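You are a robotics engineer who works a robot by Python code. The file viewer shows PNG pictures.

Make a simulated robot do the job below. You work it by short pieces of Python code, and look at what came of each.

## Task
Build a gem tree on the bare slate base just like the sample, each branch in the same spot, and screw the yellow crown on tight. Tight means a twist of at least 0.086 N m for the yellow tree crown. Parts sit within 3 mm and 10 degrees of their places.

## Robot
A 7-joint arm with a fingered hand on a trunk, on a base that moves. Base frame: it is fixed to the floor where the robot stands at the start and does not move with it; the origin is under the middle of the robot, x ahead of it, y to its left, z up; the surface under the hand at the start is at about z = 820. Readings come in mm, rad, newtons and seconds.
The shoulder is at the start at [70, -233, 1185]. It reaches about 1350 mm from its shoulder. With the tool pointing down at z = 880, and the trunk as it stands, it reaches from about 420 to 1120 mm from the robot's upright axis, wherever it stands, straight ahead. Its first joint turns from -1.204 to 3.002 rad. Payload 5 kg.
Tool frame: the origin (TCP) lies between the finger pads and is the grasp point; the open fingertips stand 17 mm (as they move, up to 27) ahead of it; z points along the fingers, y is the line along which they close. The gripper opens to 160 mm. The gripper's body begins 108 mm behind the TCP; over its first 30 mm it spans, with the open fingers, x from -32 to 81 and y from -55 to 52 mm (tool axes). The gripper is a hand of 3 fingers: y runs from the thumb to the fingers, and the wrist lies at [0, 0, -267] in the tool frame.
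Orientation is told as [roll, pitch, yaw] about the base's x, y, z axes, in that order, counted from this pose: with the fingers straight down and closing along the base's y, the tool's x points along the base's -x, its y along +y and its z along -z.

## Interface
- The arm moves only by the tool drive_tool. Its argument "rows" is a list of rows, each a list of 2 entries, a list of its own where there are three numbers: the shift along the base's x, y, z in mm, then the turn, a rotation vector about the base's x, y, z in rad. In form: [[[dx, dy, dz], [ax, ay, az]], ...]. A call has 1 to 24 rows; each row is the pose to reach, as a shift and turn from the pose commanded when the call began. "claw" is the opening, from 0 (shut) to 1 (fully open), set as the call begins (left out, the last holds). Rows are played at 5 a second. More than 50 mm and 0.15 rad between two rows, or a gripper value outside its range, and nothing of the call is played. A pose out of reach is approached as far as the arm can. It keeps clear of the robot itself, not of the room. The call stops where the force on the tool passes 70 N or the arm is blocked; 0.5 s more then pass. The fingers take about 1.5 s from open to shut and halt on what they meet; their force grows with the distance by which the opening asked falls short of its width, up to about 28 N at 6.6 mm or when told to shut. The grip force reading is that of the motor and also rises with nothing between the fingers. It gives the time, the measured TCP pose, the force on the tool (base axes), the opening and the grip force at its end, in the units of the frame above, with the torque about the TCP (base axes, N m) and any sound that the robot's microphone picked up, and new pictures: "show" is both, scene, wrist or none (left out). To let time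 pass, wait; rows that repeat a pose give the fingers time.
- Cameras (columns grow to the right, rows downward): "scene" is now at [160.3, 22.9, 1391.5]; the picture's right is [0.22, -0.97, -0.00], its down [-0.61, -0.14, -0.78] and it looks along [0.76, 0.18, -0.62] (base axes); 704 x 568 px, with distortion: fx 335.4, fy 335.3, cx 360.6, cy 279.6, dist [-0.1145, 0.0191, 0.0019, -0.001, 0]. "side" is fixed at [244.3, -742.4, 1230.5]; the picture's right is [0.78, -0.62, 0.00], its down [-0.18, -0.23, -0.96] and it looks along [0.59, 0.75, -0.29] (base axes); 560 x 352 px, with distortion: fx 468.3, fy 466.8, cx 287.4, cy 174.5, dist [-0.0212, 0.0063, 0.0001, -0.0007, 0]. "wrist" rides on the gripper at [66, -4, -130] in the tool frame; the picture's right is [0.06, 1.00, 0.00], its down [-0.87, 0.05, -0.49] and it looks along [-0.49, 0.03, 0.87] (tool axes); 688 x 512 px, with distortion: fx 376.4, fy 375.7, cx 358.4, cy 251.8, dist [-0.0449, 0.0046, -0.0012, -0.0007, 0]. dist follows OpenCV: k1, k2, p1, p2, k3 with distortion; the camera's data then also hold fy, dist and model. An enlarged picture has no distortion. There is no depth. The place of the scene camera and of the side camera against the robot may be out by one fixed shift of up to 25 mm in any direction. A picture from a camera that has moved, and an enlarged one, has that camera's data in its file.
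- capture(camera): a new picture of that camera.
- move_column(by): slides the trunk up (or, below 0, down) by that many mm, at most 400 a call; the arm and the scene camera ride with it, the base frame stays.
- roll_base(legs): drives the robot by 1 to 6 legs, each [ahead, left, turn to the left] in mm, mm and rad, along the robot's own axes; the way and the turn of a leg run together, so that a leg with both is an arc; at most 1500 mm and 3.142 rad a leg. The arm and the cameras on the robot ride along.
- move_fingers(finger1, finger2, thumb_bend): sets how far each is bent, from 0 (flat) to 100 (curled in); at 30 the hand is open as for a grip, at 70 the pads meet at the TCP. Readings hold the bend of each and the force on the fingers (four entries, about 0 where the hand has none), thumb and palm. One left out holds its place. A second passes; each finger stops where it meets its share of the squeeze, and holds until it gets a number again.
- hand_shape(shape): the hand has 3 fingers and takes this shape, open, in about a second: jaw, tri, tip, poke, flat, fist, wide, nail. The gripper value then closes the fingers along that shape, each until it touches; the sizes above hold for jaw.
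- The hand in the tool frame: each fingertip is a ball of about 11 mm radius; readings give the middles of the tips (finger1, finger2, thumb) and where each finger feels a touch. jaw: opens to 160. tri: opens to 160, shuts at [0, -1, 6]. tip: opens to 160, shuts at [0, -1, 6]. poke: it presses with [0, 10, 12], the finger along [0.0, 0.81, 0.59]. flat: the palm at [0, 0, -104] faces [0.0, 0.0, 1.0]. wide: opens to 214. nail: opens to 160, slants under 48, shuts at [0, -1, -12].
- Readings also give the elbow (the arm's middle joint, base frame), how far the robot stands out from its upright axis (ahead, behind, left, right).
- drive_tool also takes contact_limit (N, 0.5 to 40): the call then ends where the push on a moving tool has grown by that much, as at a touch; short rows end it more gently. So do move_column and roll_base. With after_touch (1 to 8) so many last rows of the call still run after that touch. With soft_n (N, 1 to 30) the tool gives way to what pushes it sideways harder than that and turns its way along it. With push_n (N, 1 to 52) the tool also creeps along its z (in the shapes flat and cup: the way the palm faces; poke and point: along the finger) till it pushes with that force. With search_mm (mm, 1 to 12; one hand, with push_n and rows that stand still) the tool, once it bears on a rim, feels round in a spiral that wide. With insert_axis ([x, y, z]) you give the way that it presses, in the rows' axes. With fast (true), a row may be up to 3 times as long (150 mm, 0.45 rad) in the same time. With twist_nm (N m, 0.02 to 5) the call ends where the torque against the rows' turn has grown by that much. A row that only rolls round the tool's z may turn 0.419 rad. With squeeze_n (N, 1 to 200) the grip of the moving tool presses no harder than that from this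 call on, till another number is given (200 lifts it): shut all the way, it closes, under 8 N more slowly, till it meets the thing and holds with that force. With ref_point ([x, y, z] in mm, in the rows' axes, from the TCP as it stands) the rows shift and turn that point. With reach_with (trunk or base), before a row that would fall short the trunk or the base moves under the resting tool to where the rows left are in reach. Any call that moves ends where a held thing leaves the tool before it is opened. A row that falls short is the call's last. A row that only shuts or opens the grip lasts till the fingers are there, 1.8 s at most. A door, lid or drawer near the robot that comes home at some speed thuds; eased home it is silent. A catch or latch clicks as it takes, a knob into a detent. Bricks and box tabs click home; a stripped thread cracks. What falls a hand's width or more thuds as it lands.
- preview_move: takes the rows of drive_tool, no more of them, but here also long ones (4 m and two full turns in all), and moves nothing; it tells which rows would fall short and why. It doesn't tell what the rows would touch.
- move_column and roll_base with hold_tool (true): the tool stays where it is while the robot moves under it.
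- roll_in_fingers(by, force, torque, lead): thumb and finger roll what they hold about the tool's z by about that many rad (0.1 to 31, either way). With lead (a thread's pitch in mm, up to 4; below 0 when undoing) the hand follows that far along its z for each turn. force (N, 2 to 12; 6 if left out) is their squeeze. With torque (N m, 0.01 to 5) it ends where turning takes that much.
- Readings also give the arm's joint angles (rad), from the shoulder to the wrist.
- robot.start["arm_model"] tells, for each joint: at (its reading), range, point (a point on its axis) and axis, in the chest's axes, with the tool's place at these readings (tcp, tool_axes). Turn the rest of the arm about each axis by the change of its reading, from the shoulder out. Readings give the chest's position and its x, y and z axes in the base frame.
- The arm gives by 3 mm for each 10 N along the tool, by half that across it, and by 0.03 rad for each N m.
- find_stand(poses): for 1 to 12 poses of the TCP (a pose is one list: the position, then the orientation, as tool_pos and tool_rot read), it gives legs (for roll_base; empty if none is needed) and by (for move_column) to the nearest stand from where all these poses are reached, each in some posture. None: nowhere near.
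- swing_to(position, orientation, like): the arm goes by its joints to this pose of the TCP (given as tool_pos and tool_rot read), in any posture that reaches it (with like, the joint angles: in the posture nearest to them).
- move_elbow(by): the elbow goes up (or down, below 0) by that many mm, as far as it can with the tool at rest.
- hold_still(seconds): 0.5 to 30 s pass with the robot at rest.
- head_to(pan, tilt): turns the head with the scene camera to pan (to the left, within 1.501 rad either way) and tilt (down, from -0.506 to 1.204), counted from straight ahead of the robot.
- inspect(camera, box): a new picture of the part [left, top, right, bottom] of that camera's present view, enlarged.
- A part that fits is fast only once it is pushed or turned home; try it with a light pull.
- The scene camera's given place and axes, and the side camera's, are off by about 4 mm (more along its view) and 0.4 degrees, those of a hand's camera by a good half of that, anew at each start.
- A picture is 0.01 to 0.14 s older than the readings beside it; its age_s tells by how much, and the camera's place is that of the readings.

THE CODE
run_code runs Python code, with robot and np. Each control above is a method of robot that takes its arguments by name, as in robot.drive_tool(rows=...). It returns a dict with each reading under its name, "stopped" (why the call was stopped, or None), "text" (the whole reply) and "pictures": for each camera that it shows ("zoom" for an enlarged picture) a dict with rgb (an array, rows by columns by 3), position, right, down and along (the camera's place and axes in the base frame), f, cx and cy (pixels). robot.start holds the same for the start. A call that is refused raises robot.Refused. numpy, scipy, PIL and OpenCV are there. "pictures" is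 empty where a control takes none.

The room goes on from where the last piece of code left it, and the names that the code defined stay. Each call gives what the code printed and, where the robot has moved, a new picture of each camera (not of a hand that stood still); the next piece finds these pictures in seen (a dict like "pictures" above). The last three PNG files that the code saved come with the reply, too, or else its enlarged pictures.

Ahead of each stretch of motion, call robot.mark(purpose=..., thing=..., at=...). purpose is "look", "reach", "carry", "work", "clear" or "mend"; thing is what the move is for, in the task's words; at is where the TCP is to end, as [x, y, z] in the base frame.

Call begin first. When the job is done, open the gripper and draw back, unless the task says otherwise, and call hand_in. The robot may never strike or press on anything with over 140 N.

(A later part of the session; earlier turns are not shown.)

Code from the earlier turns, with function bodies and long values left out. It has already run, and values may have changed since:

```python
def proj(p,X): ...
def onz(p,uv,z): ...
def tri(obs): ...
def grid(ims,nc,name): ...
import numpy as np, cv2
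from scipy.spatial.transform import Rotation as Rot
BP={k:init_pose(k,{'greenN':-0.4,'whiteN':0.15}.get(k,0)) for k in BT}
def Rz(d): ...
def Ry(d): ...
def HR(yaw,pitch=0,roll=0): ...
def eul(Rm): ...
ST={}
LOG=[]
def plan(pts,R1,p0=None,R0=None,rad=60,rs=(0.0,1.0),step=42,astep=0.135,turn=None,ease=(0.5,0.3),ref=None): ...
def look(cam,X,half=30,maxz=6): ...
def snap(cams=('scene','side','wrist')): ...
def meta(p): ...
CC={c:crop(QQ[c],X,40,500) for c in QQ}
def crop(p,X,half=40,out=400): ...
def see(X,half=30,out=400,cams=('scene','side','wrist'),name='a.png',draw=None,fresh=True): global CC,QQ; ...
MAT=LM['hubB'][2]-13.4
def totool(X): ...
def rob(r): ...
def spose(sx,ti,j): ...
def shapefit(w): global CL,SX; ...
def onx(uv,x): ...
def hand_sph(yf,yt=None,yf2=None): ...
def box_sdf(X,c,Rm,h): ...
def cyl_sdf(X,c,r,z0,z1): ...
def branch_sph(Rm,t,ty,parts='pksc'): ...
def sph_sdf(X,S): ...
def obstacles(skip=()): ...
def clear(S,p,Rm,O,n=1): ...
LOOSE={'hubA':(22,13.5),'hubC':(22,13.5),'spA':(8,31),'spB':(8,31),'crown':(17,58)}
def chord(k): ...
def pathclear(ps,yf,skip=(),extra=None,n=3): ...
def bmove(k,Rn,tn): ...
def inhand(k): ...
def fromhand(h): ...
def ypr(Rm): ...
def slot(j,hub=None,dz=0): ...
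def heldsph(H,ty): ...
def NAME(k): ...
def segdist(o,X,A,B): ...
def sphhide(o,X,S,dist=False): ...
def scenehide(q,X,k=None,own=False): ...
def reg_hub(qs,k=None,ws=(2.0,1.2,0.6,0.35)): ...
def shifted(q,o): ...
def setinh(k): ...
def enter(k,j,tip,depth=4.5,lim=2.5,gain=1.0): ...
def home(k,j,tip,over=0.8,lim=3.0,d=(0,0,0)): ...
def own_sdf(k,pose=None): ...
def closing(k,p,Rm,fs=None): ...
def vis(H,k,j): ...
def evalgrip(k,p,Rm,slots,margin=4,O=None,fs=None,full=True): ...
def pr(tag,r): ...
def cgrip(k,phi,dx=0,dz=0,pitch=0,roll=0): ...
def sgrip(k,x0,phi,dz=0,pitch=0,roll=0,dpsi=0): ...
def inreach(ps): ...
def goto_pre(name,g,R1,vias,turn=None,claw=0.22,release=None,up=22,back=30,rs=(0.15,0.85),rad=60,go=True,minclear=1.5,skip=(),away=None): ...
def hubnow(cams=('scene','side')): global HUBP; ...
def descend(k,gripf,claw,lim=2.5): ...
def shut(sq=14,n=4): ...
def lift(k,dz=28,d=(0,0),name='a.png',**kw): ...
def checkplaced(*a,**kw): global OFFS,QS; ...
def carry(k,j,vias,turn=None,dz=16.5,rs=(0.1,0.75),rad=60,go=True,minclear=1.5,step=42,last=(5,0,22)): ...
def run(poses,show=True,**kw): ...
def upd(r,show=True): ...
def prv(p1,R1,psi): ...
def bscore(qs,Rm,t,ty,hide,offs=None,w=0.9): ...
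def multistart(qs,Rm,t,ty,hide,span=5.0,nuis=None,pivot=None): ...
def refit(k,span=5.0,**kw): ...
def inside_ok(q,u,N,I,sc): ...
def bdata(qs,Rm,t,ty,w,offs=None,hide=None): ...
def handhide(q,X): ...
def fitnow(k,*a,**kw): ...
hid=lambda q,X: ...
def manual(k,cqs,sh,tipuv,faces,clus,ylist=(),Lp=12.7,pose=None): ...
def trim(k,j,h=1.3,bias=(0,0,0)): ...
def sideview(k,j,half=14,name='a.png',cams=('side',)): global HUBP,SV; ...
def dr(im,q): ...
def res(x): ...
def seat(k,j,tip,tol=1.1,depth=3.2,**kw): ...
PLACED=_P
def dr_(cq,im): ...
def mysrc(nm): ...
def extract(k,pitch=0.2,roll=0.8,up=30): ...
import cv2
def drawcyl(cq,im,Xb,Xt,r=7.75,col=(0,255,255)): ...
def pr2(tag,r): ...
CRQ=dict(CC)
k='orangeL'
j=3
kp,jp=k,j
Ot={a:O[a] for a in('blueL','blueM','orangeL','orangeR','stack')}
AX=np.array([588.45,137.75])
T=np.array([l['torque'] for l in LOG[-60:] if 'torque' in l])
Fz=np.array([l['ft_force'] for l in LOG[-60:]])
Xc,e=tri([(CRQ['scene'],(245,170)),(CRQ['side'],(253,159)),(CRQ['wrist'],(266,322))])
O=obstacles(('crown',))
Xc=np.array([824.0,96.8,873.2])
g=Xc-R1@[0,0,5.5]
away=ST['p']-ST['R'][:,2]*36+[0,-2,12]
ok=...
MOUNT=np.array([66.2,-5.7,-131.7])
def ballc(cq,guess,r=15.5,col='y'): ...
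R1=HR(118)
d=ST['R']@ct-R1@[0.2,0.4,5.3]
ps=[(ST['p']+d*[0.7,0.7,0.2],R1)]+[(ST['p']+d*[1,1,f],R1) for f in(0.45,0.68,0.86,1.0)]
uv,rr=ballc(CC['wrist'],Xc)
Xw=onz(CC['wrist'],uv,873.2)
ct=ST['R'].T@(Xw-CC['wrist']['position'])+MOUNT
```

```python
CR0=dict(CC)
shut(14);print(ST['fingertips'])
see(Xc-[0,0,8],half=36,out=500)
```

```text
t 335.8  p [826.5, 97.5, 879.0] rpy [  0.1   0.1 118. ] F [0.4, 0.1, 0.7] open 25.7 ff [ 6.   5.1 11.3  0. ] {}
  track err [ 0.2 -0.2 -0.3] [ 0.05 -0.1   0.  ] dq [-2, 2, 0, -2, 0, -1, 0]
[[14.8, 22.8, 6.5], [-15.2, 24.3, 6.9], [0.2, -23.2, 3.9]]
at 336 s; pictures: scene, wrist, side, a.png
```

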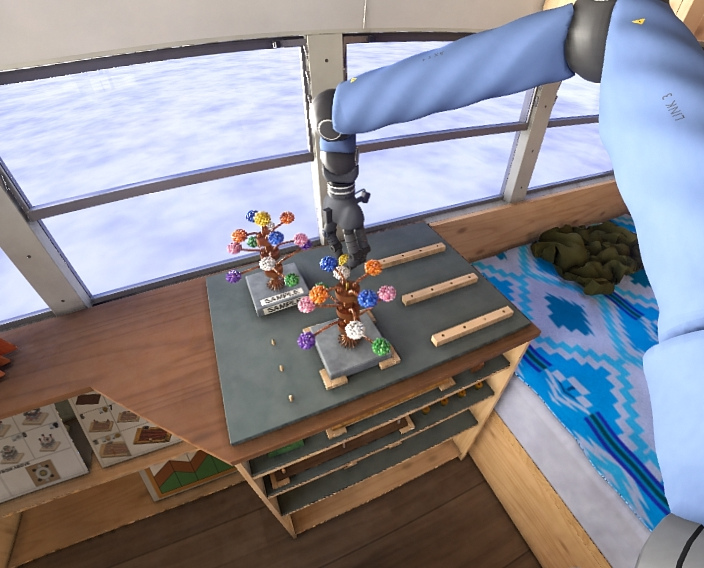

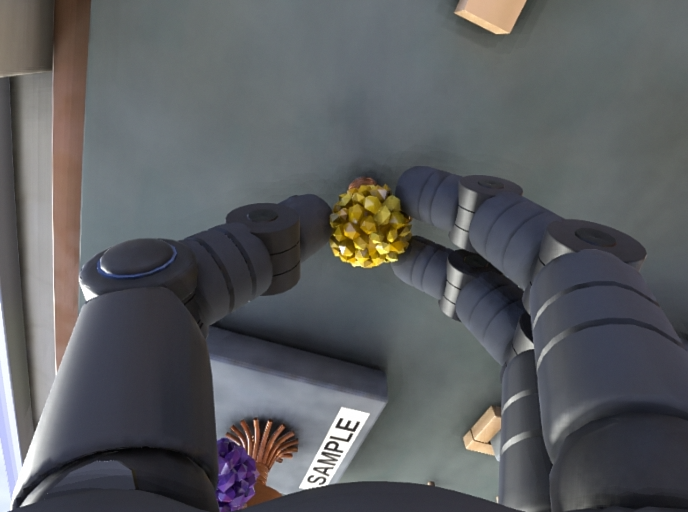

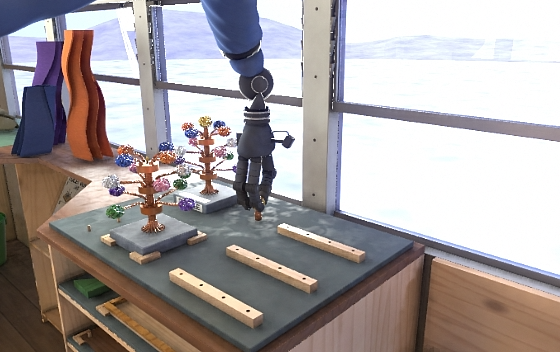

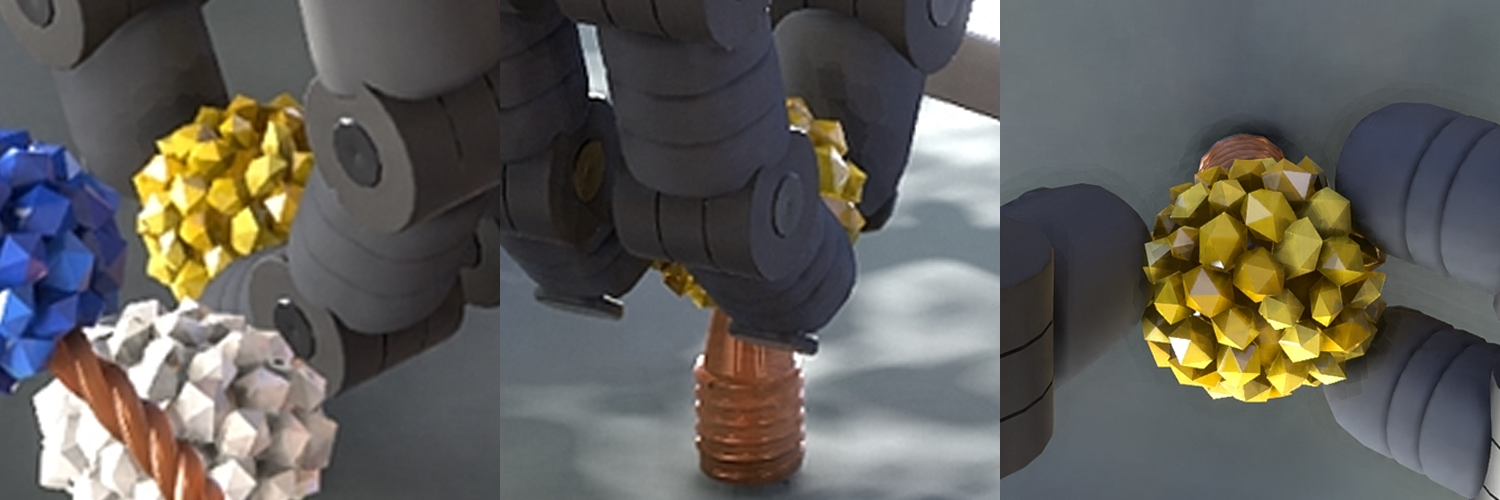

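```python
uv,rr=ballc(CC['wrist'],Xc);Xw=onz(CC['wrist'],uv,873.2);ct=ST['R'].T@(Xw-CC['wrist']['position'])+MOUNT;print(uv,Xw,ct)
ft=np.array([-0.15,0.8,6.4+41.4]);bt=np.array([ct[0],ct[1],6.4]);at=(bt-ft)/np.linalg.norm(bt-ft);print(np.degrees(at[:2]))
R1=HR(212);v=R1@at;rv=np.cross(v,[0,0,1]);R1=Rot.from_rotvec(rv).as_matrix()@R1
p1=np.array([588.45,137.75,1011.3+7])-R1@ft;print(p1,np.degrees(eul(R1)))
p0=ST['p'].copy();R0=ST['R'].copy()
robot.mark(purpose='carry',thing='yellow crown',at=[round(p1[0],1),round(p1[1],1),1056.0])
r=run([(p0+[0,0,z],R0) for z in (2,6,11,16,21)],contact_limit=4)
if not r['stopped']:
    LOOSE.pop('crown',None)
    ps=plan([ST['p']+[-2,-3,130],[740,100,1118],p1+[22,-6,42],p1+[0,0,18],p1],R1,turn=212-118,rad=45,rs=(0.15,0.88),ease=(0.7,0.2))
    ex=np.array([np.r_[ft+at*s,8] for s in (6,14,22)]+[np.r_[bt,17]])
    d=pathclear(ps,23.5,extra=ex,n=5);ok=inreach(ps);print(len(ps))
    if ok and d>3:
        r=run(ps);see([588.4,137.8,1035],half=42,out=520)
```

```text
[259.288 281.346] [822.349  97.225 873.2  ] [-0.556  2.876  6.354]
[-0.561  2.87 ]
[ 587.282  140.784 1065.996] [   2.87    -0.561 -148.014]
t 337.2  p [827.2, 96.8, 898.7] rpy [  0.1   0.1 118. ] F [0.4, -1.2, -0.2] open 25.7 ff [ 6.   5.2 11.3  0. ] {}
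  track err [ 0.7 -0.7 -1.3] [0. 0. 0.] dq [25, 1, 10, 0, -21, 22, -7]
clear [((5.0, 16), 'rod'), ((13.3, 16), 'blueM'), ((13.7, 16), 'blueL'), ((13.8, 16), 'orangeR'), ((25.6, 15), 'orangeL')]
17
t 341.1  p [586.6, 142.4, 1068.3] rpy [   2.5   -0.9 -148. ] F [-0.1, -0.4, 0.5] open 25.6 ff [ 6.2  5.4 11.1  0. ] {}
  track err [-0.7  1.6  2.3] [0.11 0.49 0.01] dq [427, 32, 42, 536, 61, 183, -1189]
at 341 s; pictures: scene, wrist, side, a.png
```

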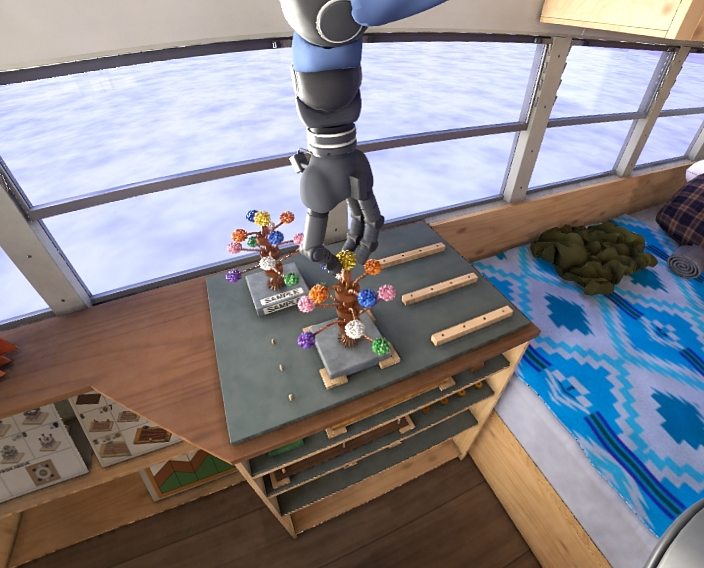

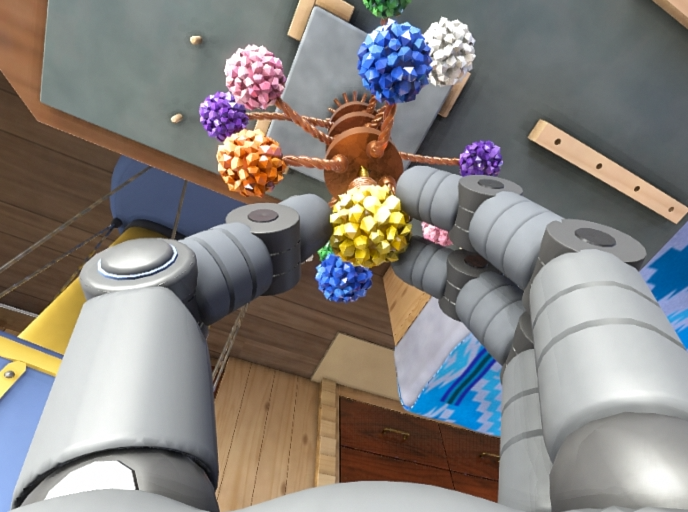

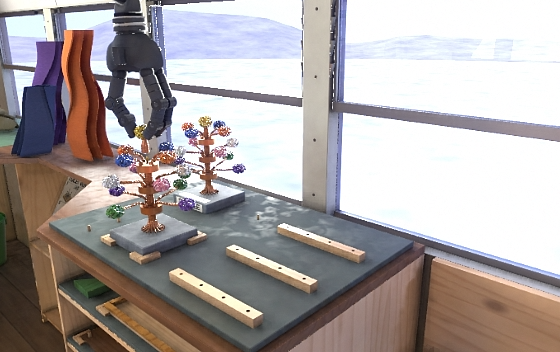

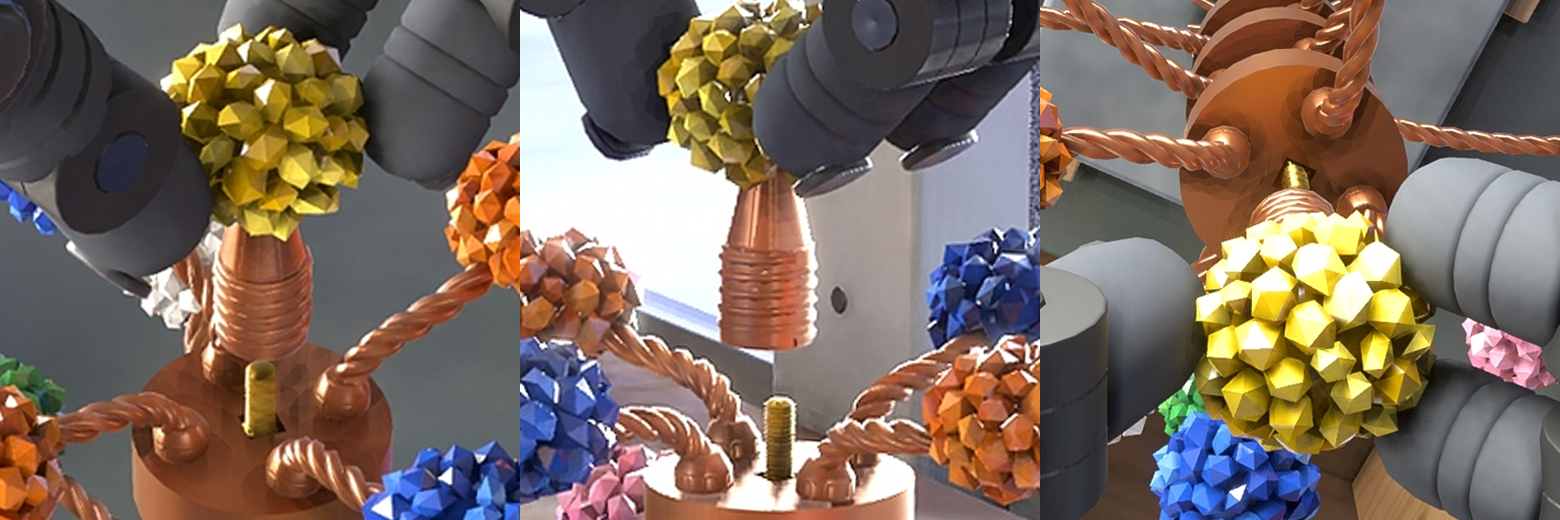

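```python
def vcrop(c,X,half,out=700):
    return crop(look(c,X,half),np.array(X,float),half,out)
V={c:vcrop(c,[588.4,137.8,1030.],32) for c in('scene','side')}
ims=[]
for c,cq in V.items():
    im=cq['rgb'].copy()
    P=proj(cq,np.array([[588.45,137.75,z] for z in(995,1075)]));cv2.line(im,tuple((P[0]*16).round().astype(int)),tuple((P[1]*16).round().astype(int)),(0,255,255),1,cv2.LINE_AA,4)
    for z in range(1000,1070,10):
        u=proj(cq,np.array([588.45,137.75,z]))[0];cv2.circle(im,(int(round(u[0])),int(round(u[1]))),2,(255,0,255),-1)
    ims.append(im)
grid(ims,2,'a.png')
```

```text
at 341 s; pictures: a.png
```

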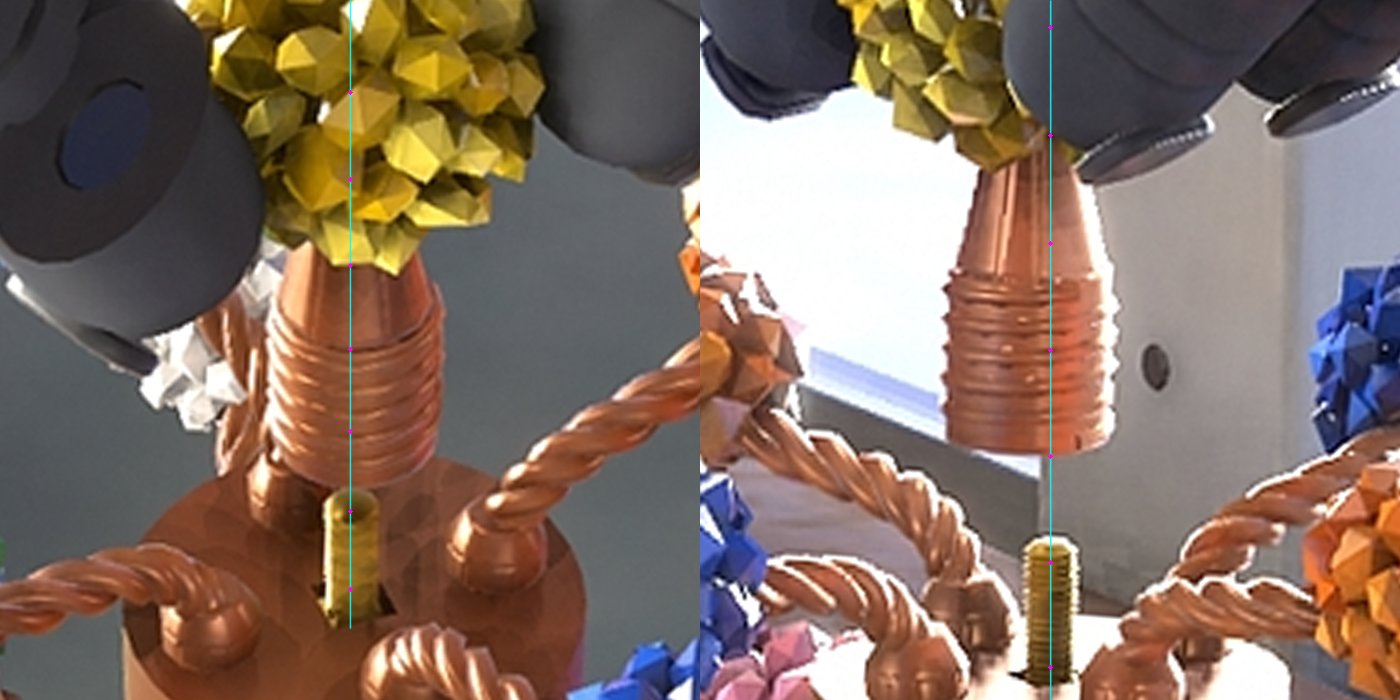

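```python
F=np.array([588.5-2.1,137.7+0.28,1021.5]);a=np.array([np.radians(0.11),np.radians(-0.7),1]);a/=np.linalg.norm(a)
dR=Rot.from_rotvec(np.cross(a,[0,0,1])).as_matrix();tn=np.array([588.5,137.7,1013.3]);p1=tn+dR@(ST['p']-F);R1=dR@ST['R'];print(p1-ST['p'])
robot.mark(purpose='carry',thing='yellow crown',at=(p1-[0,0,3]).round(1).tolist())
r=run([(p1+[0,0,z],R1) for z in (7,4.2,1.7,0)])
def vsee(z=1025,half=26,name='a.png',cams=('scene','side')):
    global V
    snap();V={c:vcrop(c,[588.4,137.8,z],half) for c in cams};ims=[]
    for c,cq in V.items():
        im=cq['rgb'].copy()
        P=proj(cq,np.array([[588.45,137.75,zz] for zz in(995,1075)]));cv2.line(im,tuple((P[0]*16).round().astype(int)),tuple((P[1]*16).round().astype(int)),(0,255,255),1,cv2.LINE_AA,4)
        for zz in range(1000,1070,5):
            u=proj(cq,np.array([588.45,137.75,zz]))[0];cv2.circle(im,(int(round(u[0])),int(round(u[1]))),2,(255,0,255) if zz%10==0 else (255,255,255),-1)
        ims.append(im)
    grid(ims,len(ims),name)
vsee(1022)
```

```text
[ 2.01   0.291 -8.257]
t 342.1  p [590.0, 140.7, 1059.0] rpy [   3.2   -0.9 -148. ] F [0.0, 0.9, -0.6] open 23.6 ff [ 6.1  5.7 11.5  0. ] {}
  track err [ 1.4 -2.  -1. ] [ 0.15 -0.3   0.01] dq [-12, -7, -3, 2, 0, -19, 4]
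at 342 s; pictures: scene, wrist, side, a.png
```

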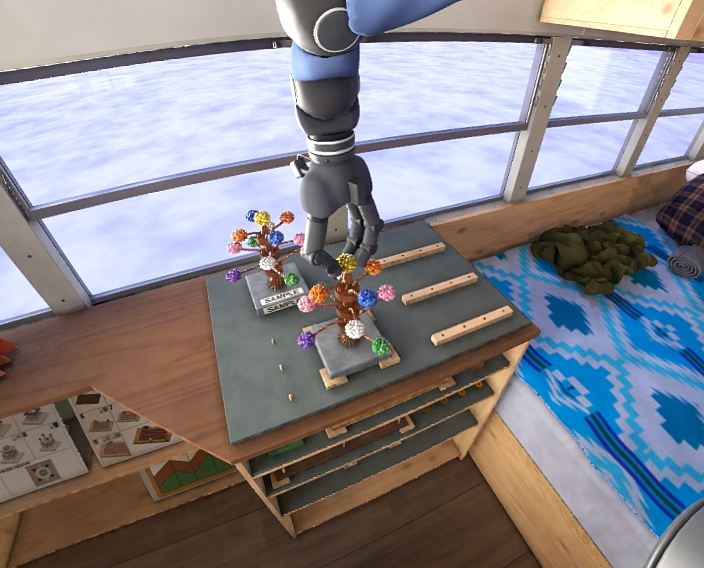

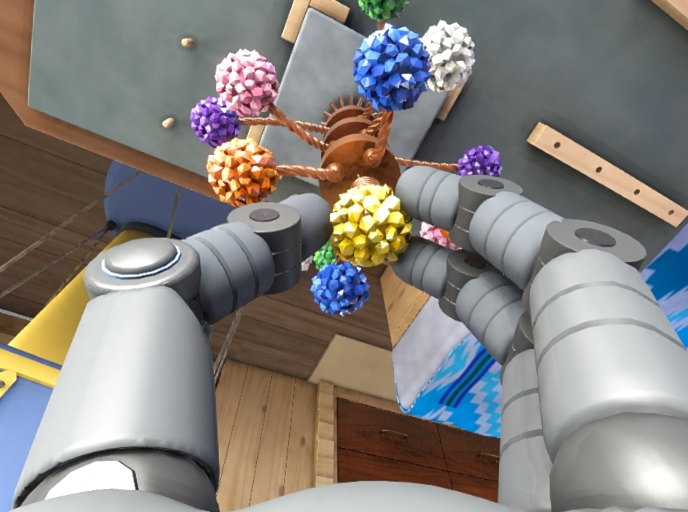

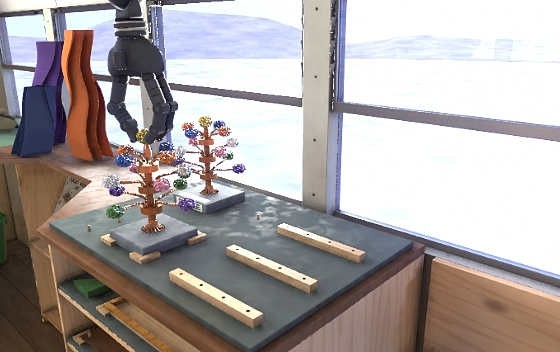

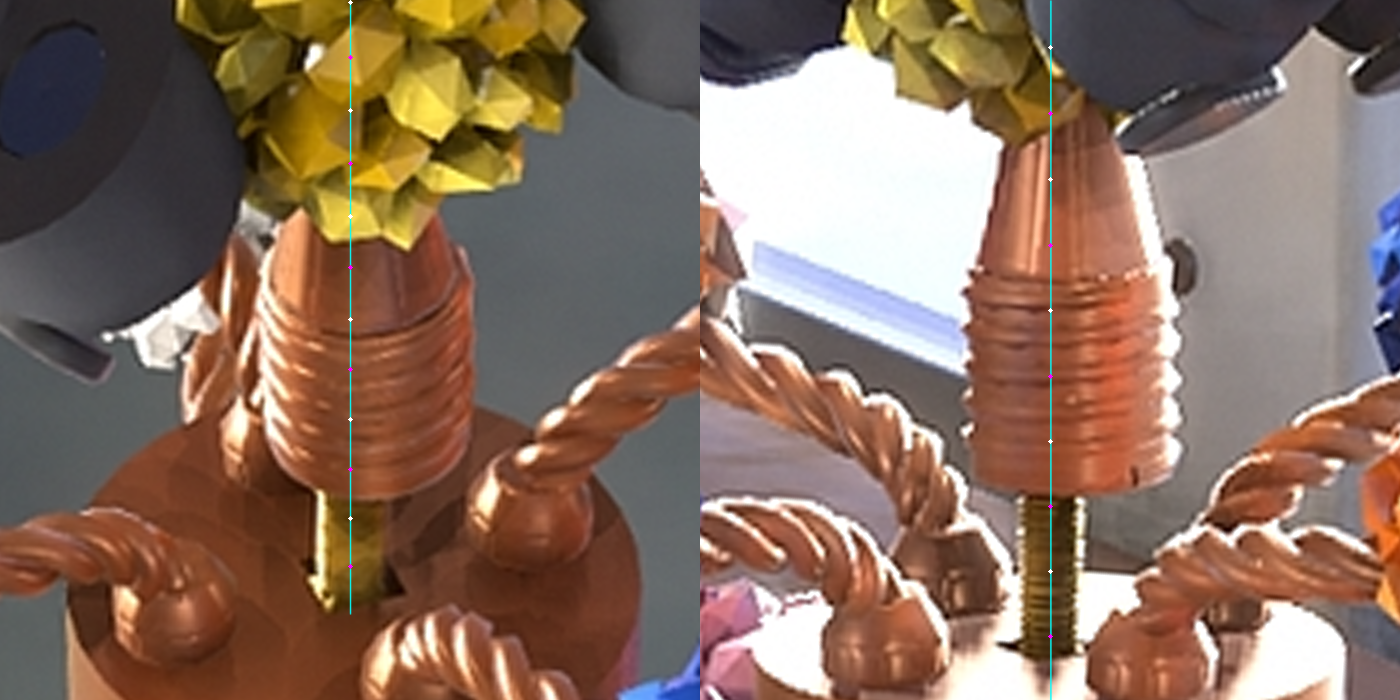

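```python
p0=ST['p'].copy();R0=ST['R'].copy()
r=run([(p0+np.array([-1.2,1.25,0.0])*f,R0) for f in (0.6,1.0)])
vsee(1022)
```

```text
t 343.0  p [587.7, 142.7, 1059.9] rpy [   3.2   -0.9 -148. ] F [0.3, -1.3, -0.6] open 23.2 ff [ 6.1  5.6 11.4  0. ] {}
  track err [-1.1  0.8  0.9] [0. 0. 0.] dq [2, -2, 3, 1, 0, 2, 5]
at 343 s; pictures: scene, wrist, side, a.png
```

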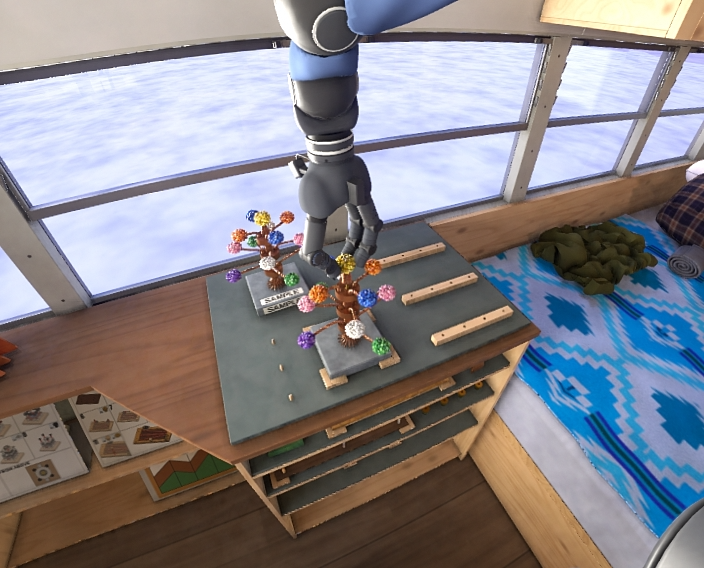

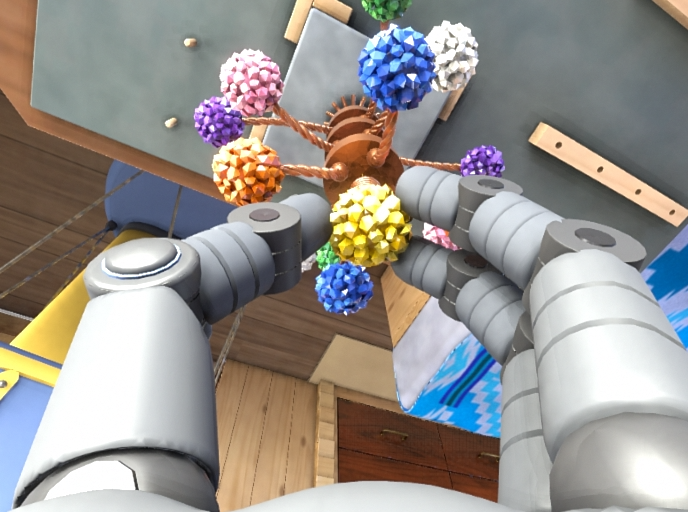

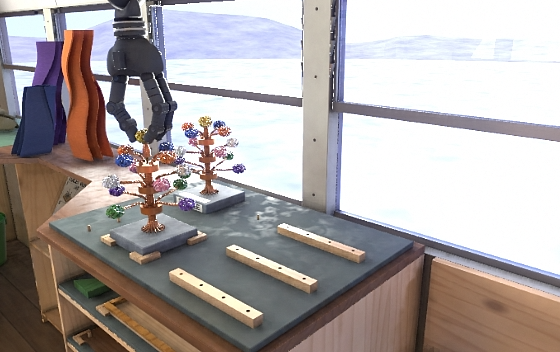

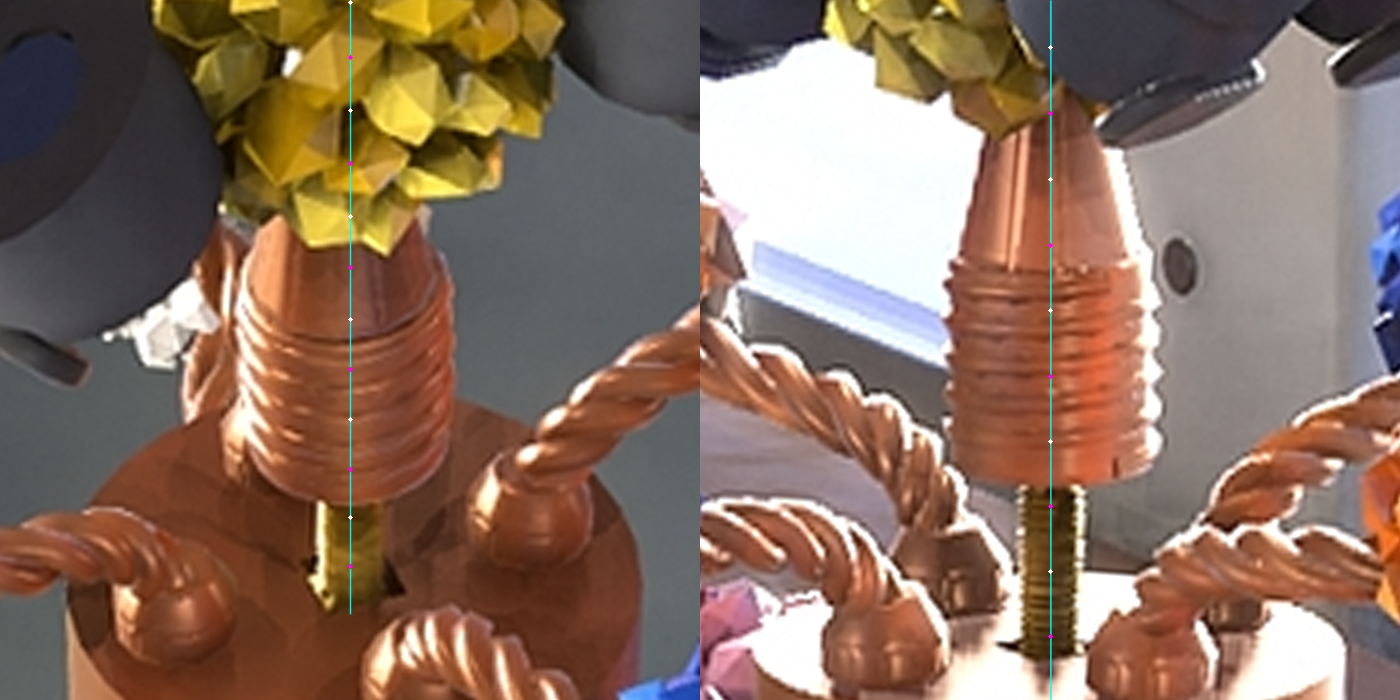

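```python
p0=ST['p'].copy();R0=ST['R'].copy()
robot.mark(purpose='carry',thing='yellow crown',at=(p0-[0,0,5]).round(1).tolist())
r=run([(p0+np.array([-0.2,-0.35,-z]),R0) for z in (0.8,1.8,2.8,3.8,4.8,6,7.2,8.4)],contact_limit=2.5)
print(r['text'][:600])
vsee(1022)
```

```text
t 345.1  p [588.3, 142.8, 1051.7] rpy [   3.2   -0.9 -148. ] F [-0.4, 0.1, -0.3] open 23.2 ff [ 6.1  5.7 11.6  0. ] {}
  track err [0.8 0.5 0.2] [0. 0. 0.] dq [-12, 2, -2, 6, 1, -16, 3]
clock: 345.1
tool_pos: [588.3, 142.8, 1051.7]
tool_rot: [0.056, -0.015, -2.583]
ft_force: [-0.4, 0.1, -0.3]
torque: [0.0, -0.02, 0.02]
opening: 23.2
gripper_force: 14.0
shape: tip
bend: [64.0, 64.0, 65.0]
finger forces: [6.1, 5.7, 0.1, 0.0, 11.6, 0.0]
fingertips: [[14.8, 22.8, 6.5], [-15.2, 24.3, 6.9], [-0.7, -22.9, 5.1]]
touch: [[11.2, 15.1, 6.1], [-10.0, 16.5, 6.5], [-1.3, -14.0, 5.0]]
joint angles: [2.456, 0.468, -2.142, 2.203, -1.086, 0.539, -2.072]
elbow: [410.6, -208.9, 1572.1]
joints allow a turn about the tool's z of: [5.061, -0.873]
trunk travel left (down, up): [-575.0, 365.0]
robot
at 345 s; pictures: scene, wrist, side, a.png
```

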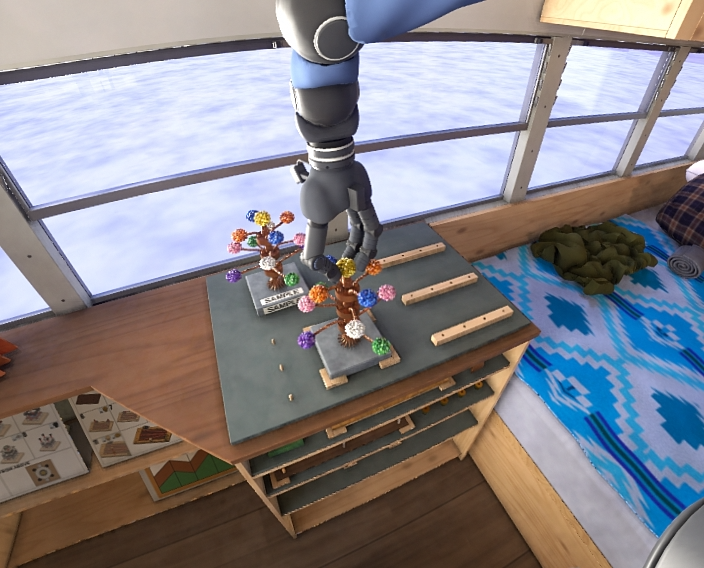

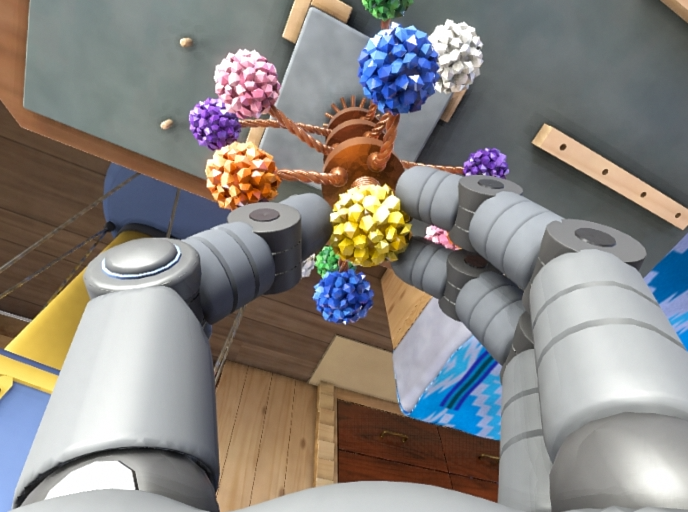

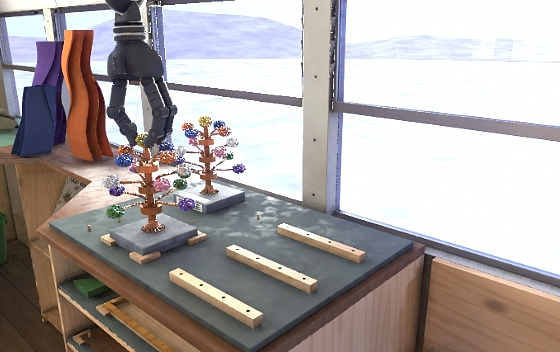

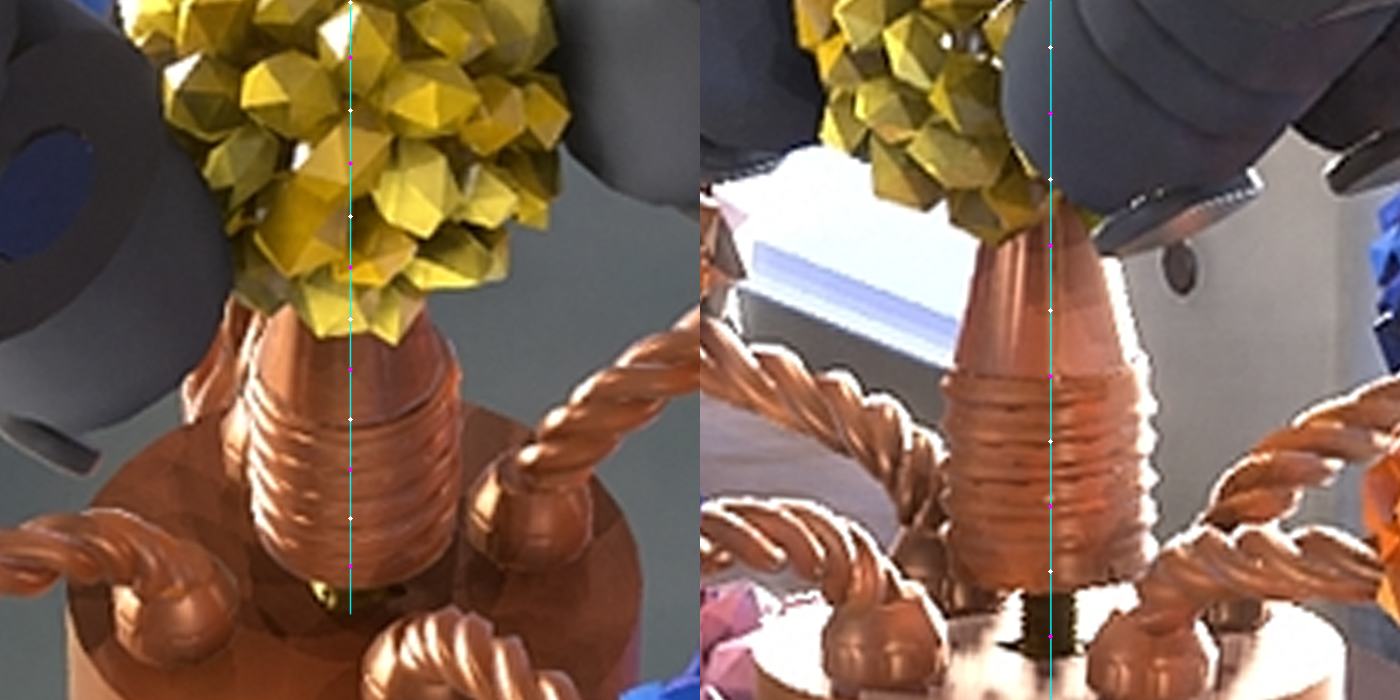

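```python
p0=ST['p'].copy();R0=ST['R'].copy()
r=run([(p0+np.array([0,0,-z]),R0) for z in (0.8,1.6,2.4,3.2,4.0,4.8,5.6)],contact_limit=2.0)
print(r['text'][:330])
vsee(1015,20)
```

```text
t 346.4 stopped in row 4: the force on the tool changed by as much a p [586.9, 141.8, 1048.8] rpy [   3.2   -0.9 -148. ] F [0.1, -2.0, -0.2] open 22.8 ff [ 7.2  6.4 10.7  0.1] {}
  track err [-1.4 -1.   2.7] [0. 0. 0.] dq [-6, -2, 0, 1, 2, -5, 2]
clock: 346.4
tool_pos: [586.9, 141.8, 1048.8]
tool_rot: [0.056, -0.015, -2.583]
ft_force: [0.1, -2.0, -0.2]
torque: [0.02, 0.04, -0.03]
opening: 22.8
gripper_force: 13.8
shape: tip
bend: [64.0, 63.0, 65.0]
finger forces: [7.2, 6.4, 0.0, 0.0, 10.7, 0.1]
fingertips: [[15.2, 22.8, 6.4], [-15.2, 24.3, 6.9], [-0.7, -21.7, 4.8]]
touch
at 346 s; pictures: scene, wrist, side, a.png
```

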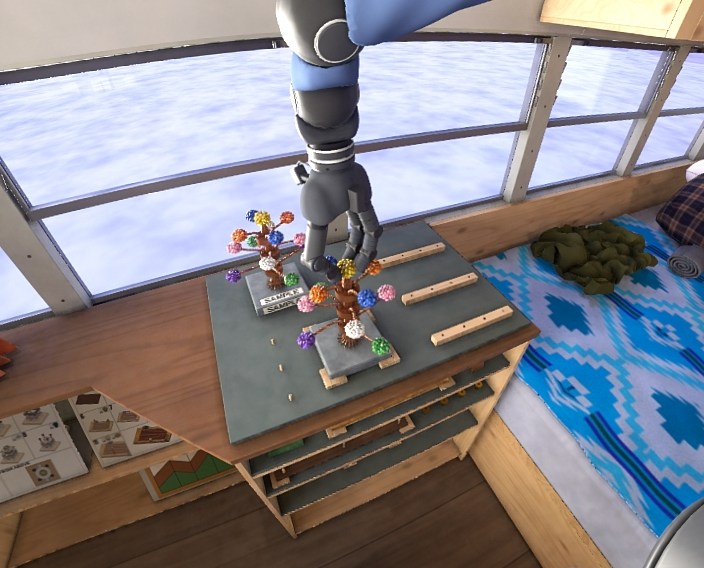

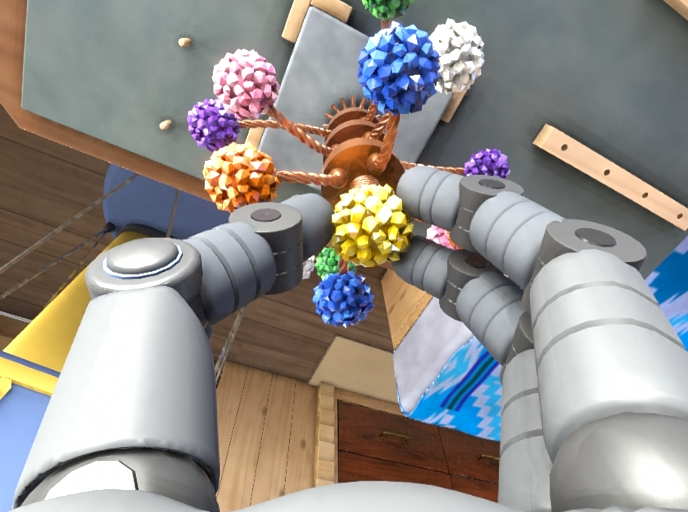

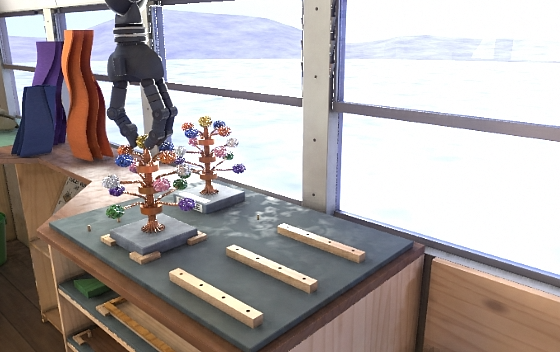

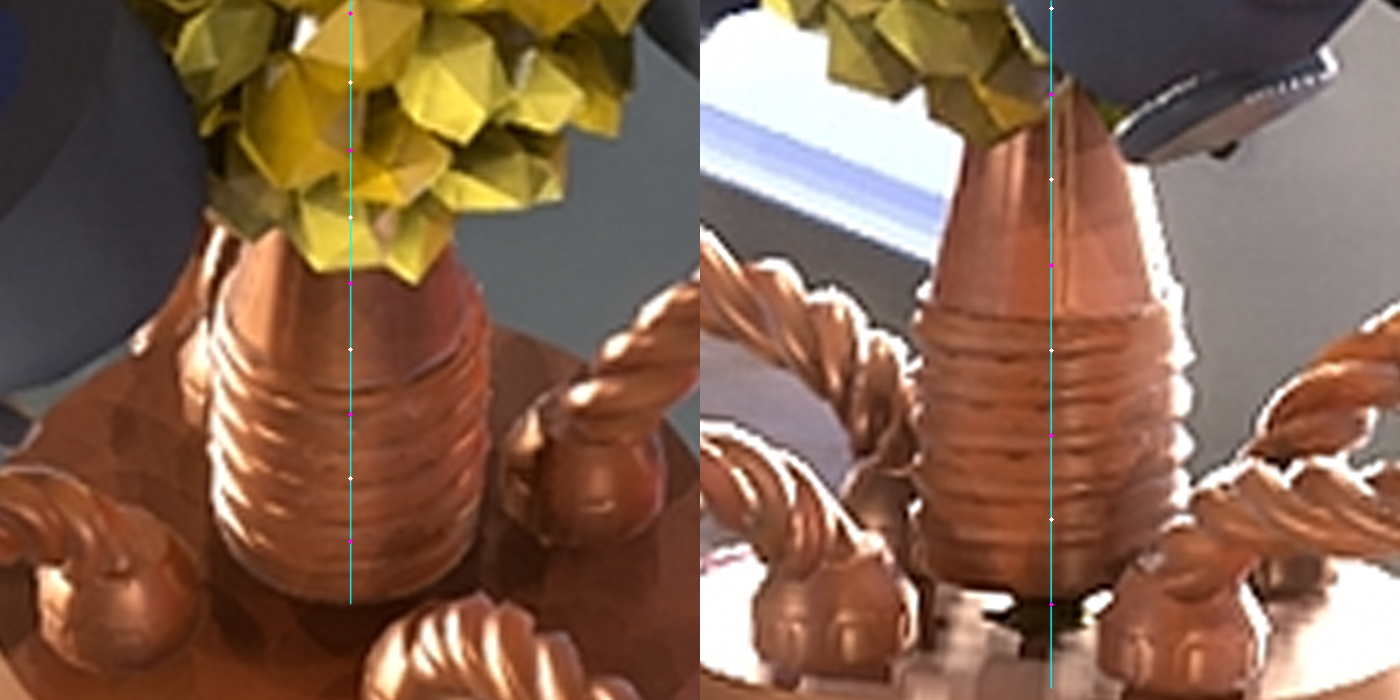

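```python
def footz(cq):
    pass
p0=ST['p'].copy();R0=ST['R'].copy();A_=p0+R0@[-0.75,3.55,6.4]+[0,-0.3,0];print(A_)
TH=4.8;n=34;ths=np.r_[0.05,0.14,np.linspace(0.27,TH-0.14,n-4),TH-0.05,TH]
print(np.diff(np.r_[0,ths]).max())
ths=np.r_[0.06,np.linspace(0.17,TH-0.1,32),TH];print(np.diff(np.r_[0,ths]).max())
ps=[]
for th in ths:
    Rm=Rz(-np.degrees(th))@R0;ps.append((A_-Rm@[-0.65,3.1,6.4]-[0,0,min(0.5,th*1.5)+th/6.283*0.8],Rm))
d=pathclear(ps,23.5,skip=('rod',),n=3);ok=inreach(ps)
V0=dict(V)
if ok and d>2:
    robot.mark(purpose='work',thing='yellow crown',at=ps[-1][0].round(1).tolist())
    r=run(ps,twist_nm=0.08);print(r['text'][:400])
    vsee(1015,20)
```

```text
[ 588.254  137.744 1042.621]
0.151379310344828
0.14612903225806484
clear [((7.0, 11), 'blueM'), ((7.2, 22), 'orangeL'), ((7.4, 32), 'blueL')]
would fall short: row 12, 13, 14, 15, 16, 17 (row 12: joint 3, 7 at its end (1 is at the shoulder); short by 1.0 mm and 1.885 rad; another posture of the arm reaches the last pose; with reach_with the robot looks for a place from which the rows are in reach)
fingertips at the last pose, as now bent
at 346 s; pictures: scene, wrist, side
```

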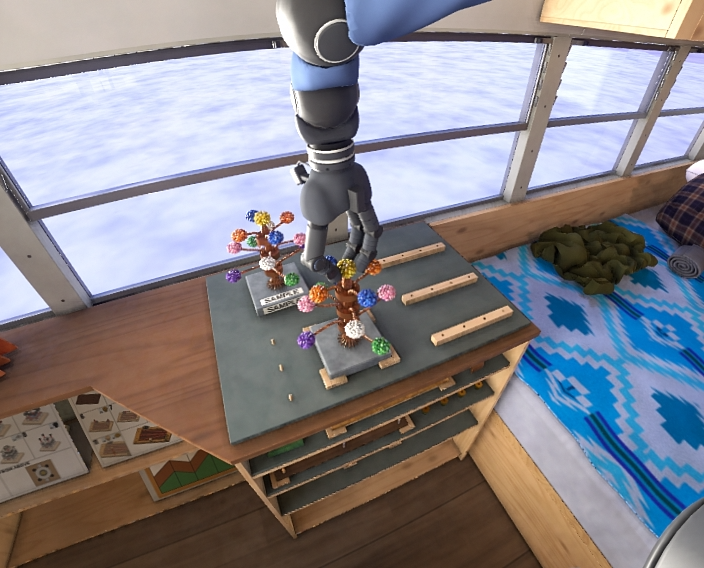

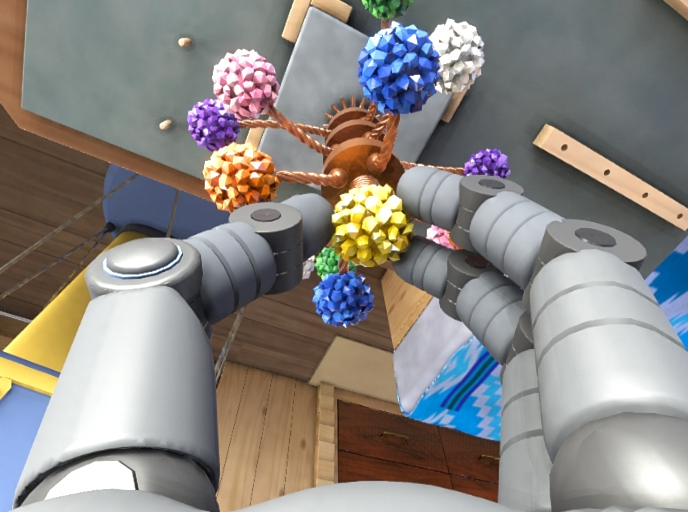

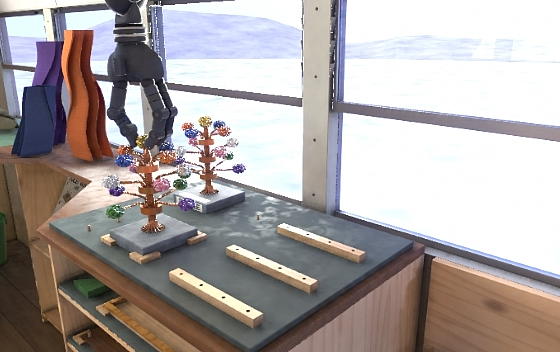

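```python
rows=[[(p-p0).tolist(),[0,0,-float(th)]] for (p,_),th in zip(ps,ths)]
pv=robot.preview_move(rows=rows[1::2]);print(pv['text'][:200])
if pv['text'].startswith('every'):
    robot.mark(purpose='work',thing='yellow crown',at=ps[-1][0].round(1).tolist())
    r=run(ps,twist_nm=0.08);print(r['text'][:400])
    vsee(1015,20)
```

```text
every row is in reach
fingertips at the last pose, as now bent (base frame): [[599.0, 161.0, 1043.0], [614.0, 135.0, 1044.0], [566.0, 127.0, 1042.0]]
t 353.8  p [585.3, 136.6, 1048.2] rpy [  3.7  -1.  -63. ] F [2.0, 0.5, 0.5] open 23.7 ff [ 7.4  7.6 10.9  0.1] {}
  track err [ 0.5 -0.2  0.5] [ 0.11 -0.46 -0.  ] dq [-136, 127, 194, 40, -143, -92, 4796]
clock: 353.8
tool_pos: [585.3, 136.6, 1048.2]
tool_rot: [0.064, -0.017, -1.1]
ft_force: [2.0, 0.5, 0.5]
torque: [0.02, -0.09, 0.02]
opening: 23.7
gripper_force: 14.5
shape: tip
bend: [64.0, 64.0, 65.0]
finger forces: [7.4, 7.6, 0.1, 0.1, 10.9, 0.1]
fingertips: [[15.0, 22.2, 6.1], [-15.0, 24.6, 6.2], [-0.1, -22.3, 4.7]]
touch: [[11.7, 14.4, 6.9], [-10.9, 16.9, 8.5], [-2.3, -13.2, 4.6]]
joint angles
at 354 s; pictures: scene, wrist, side, a.png
```

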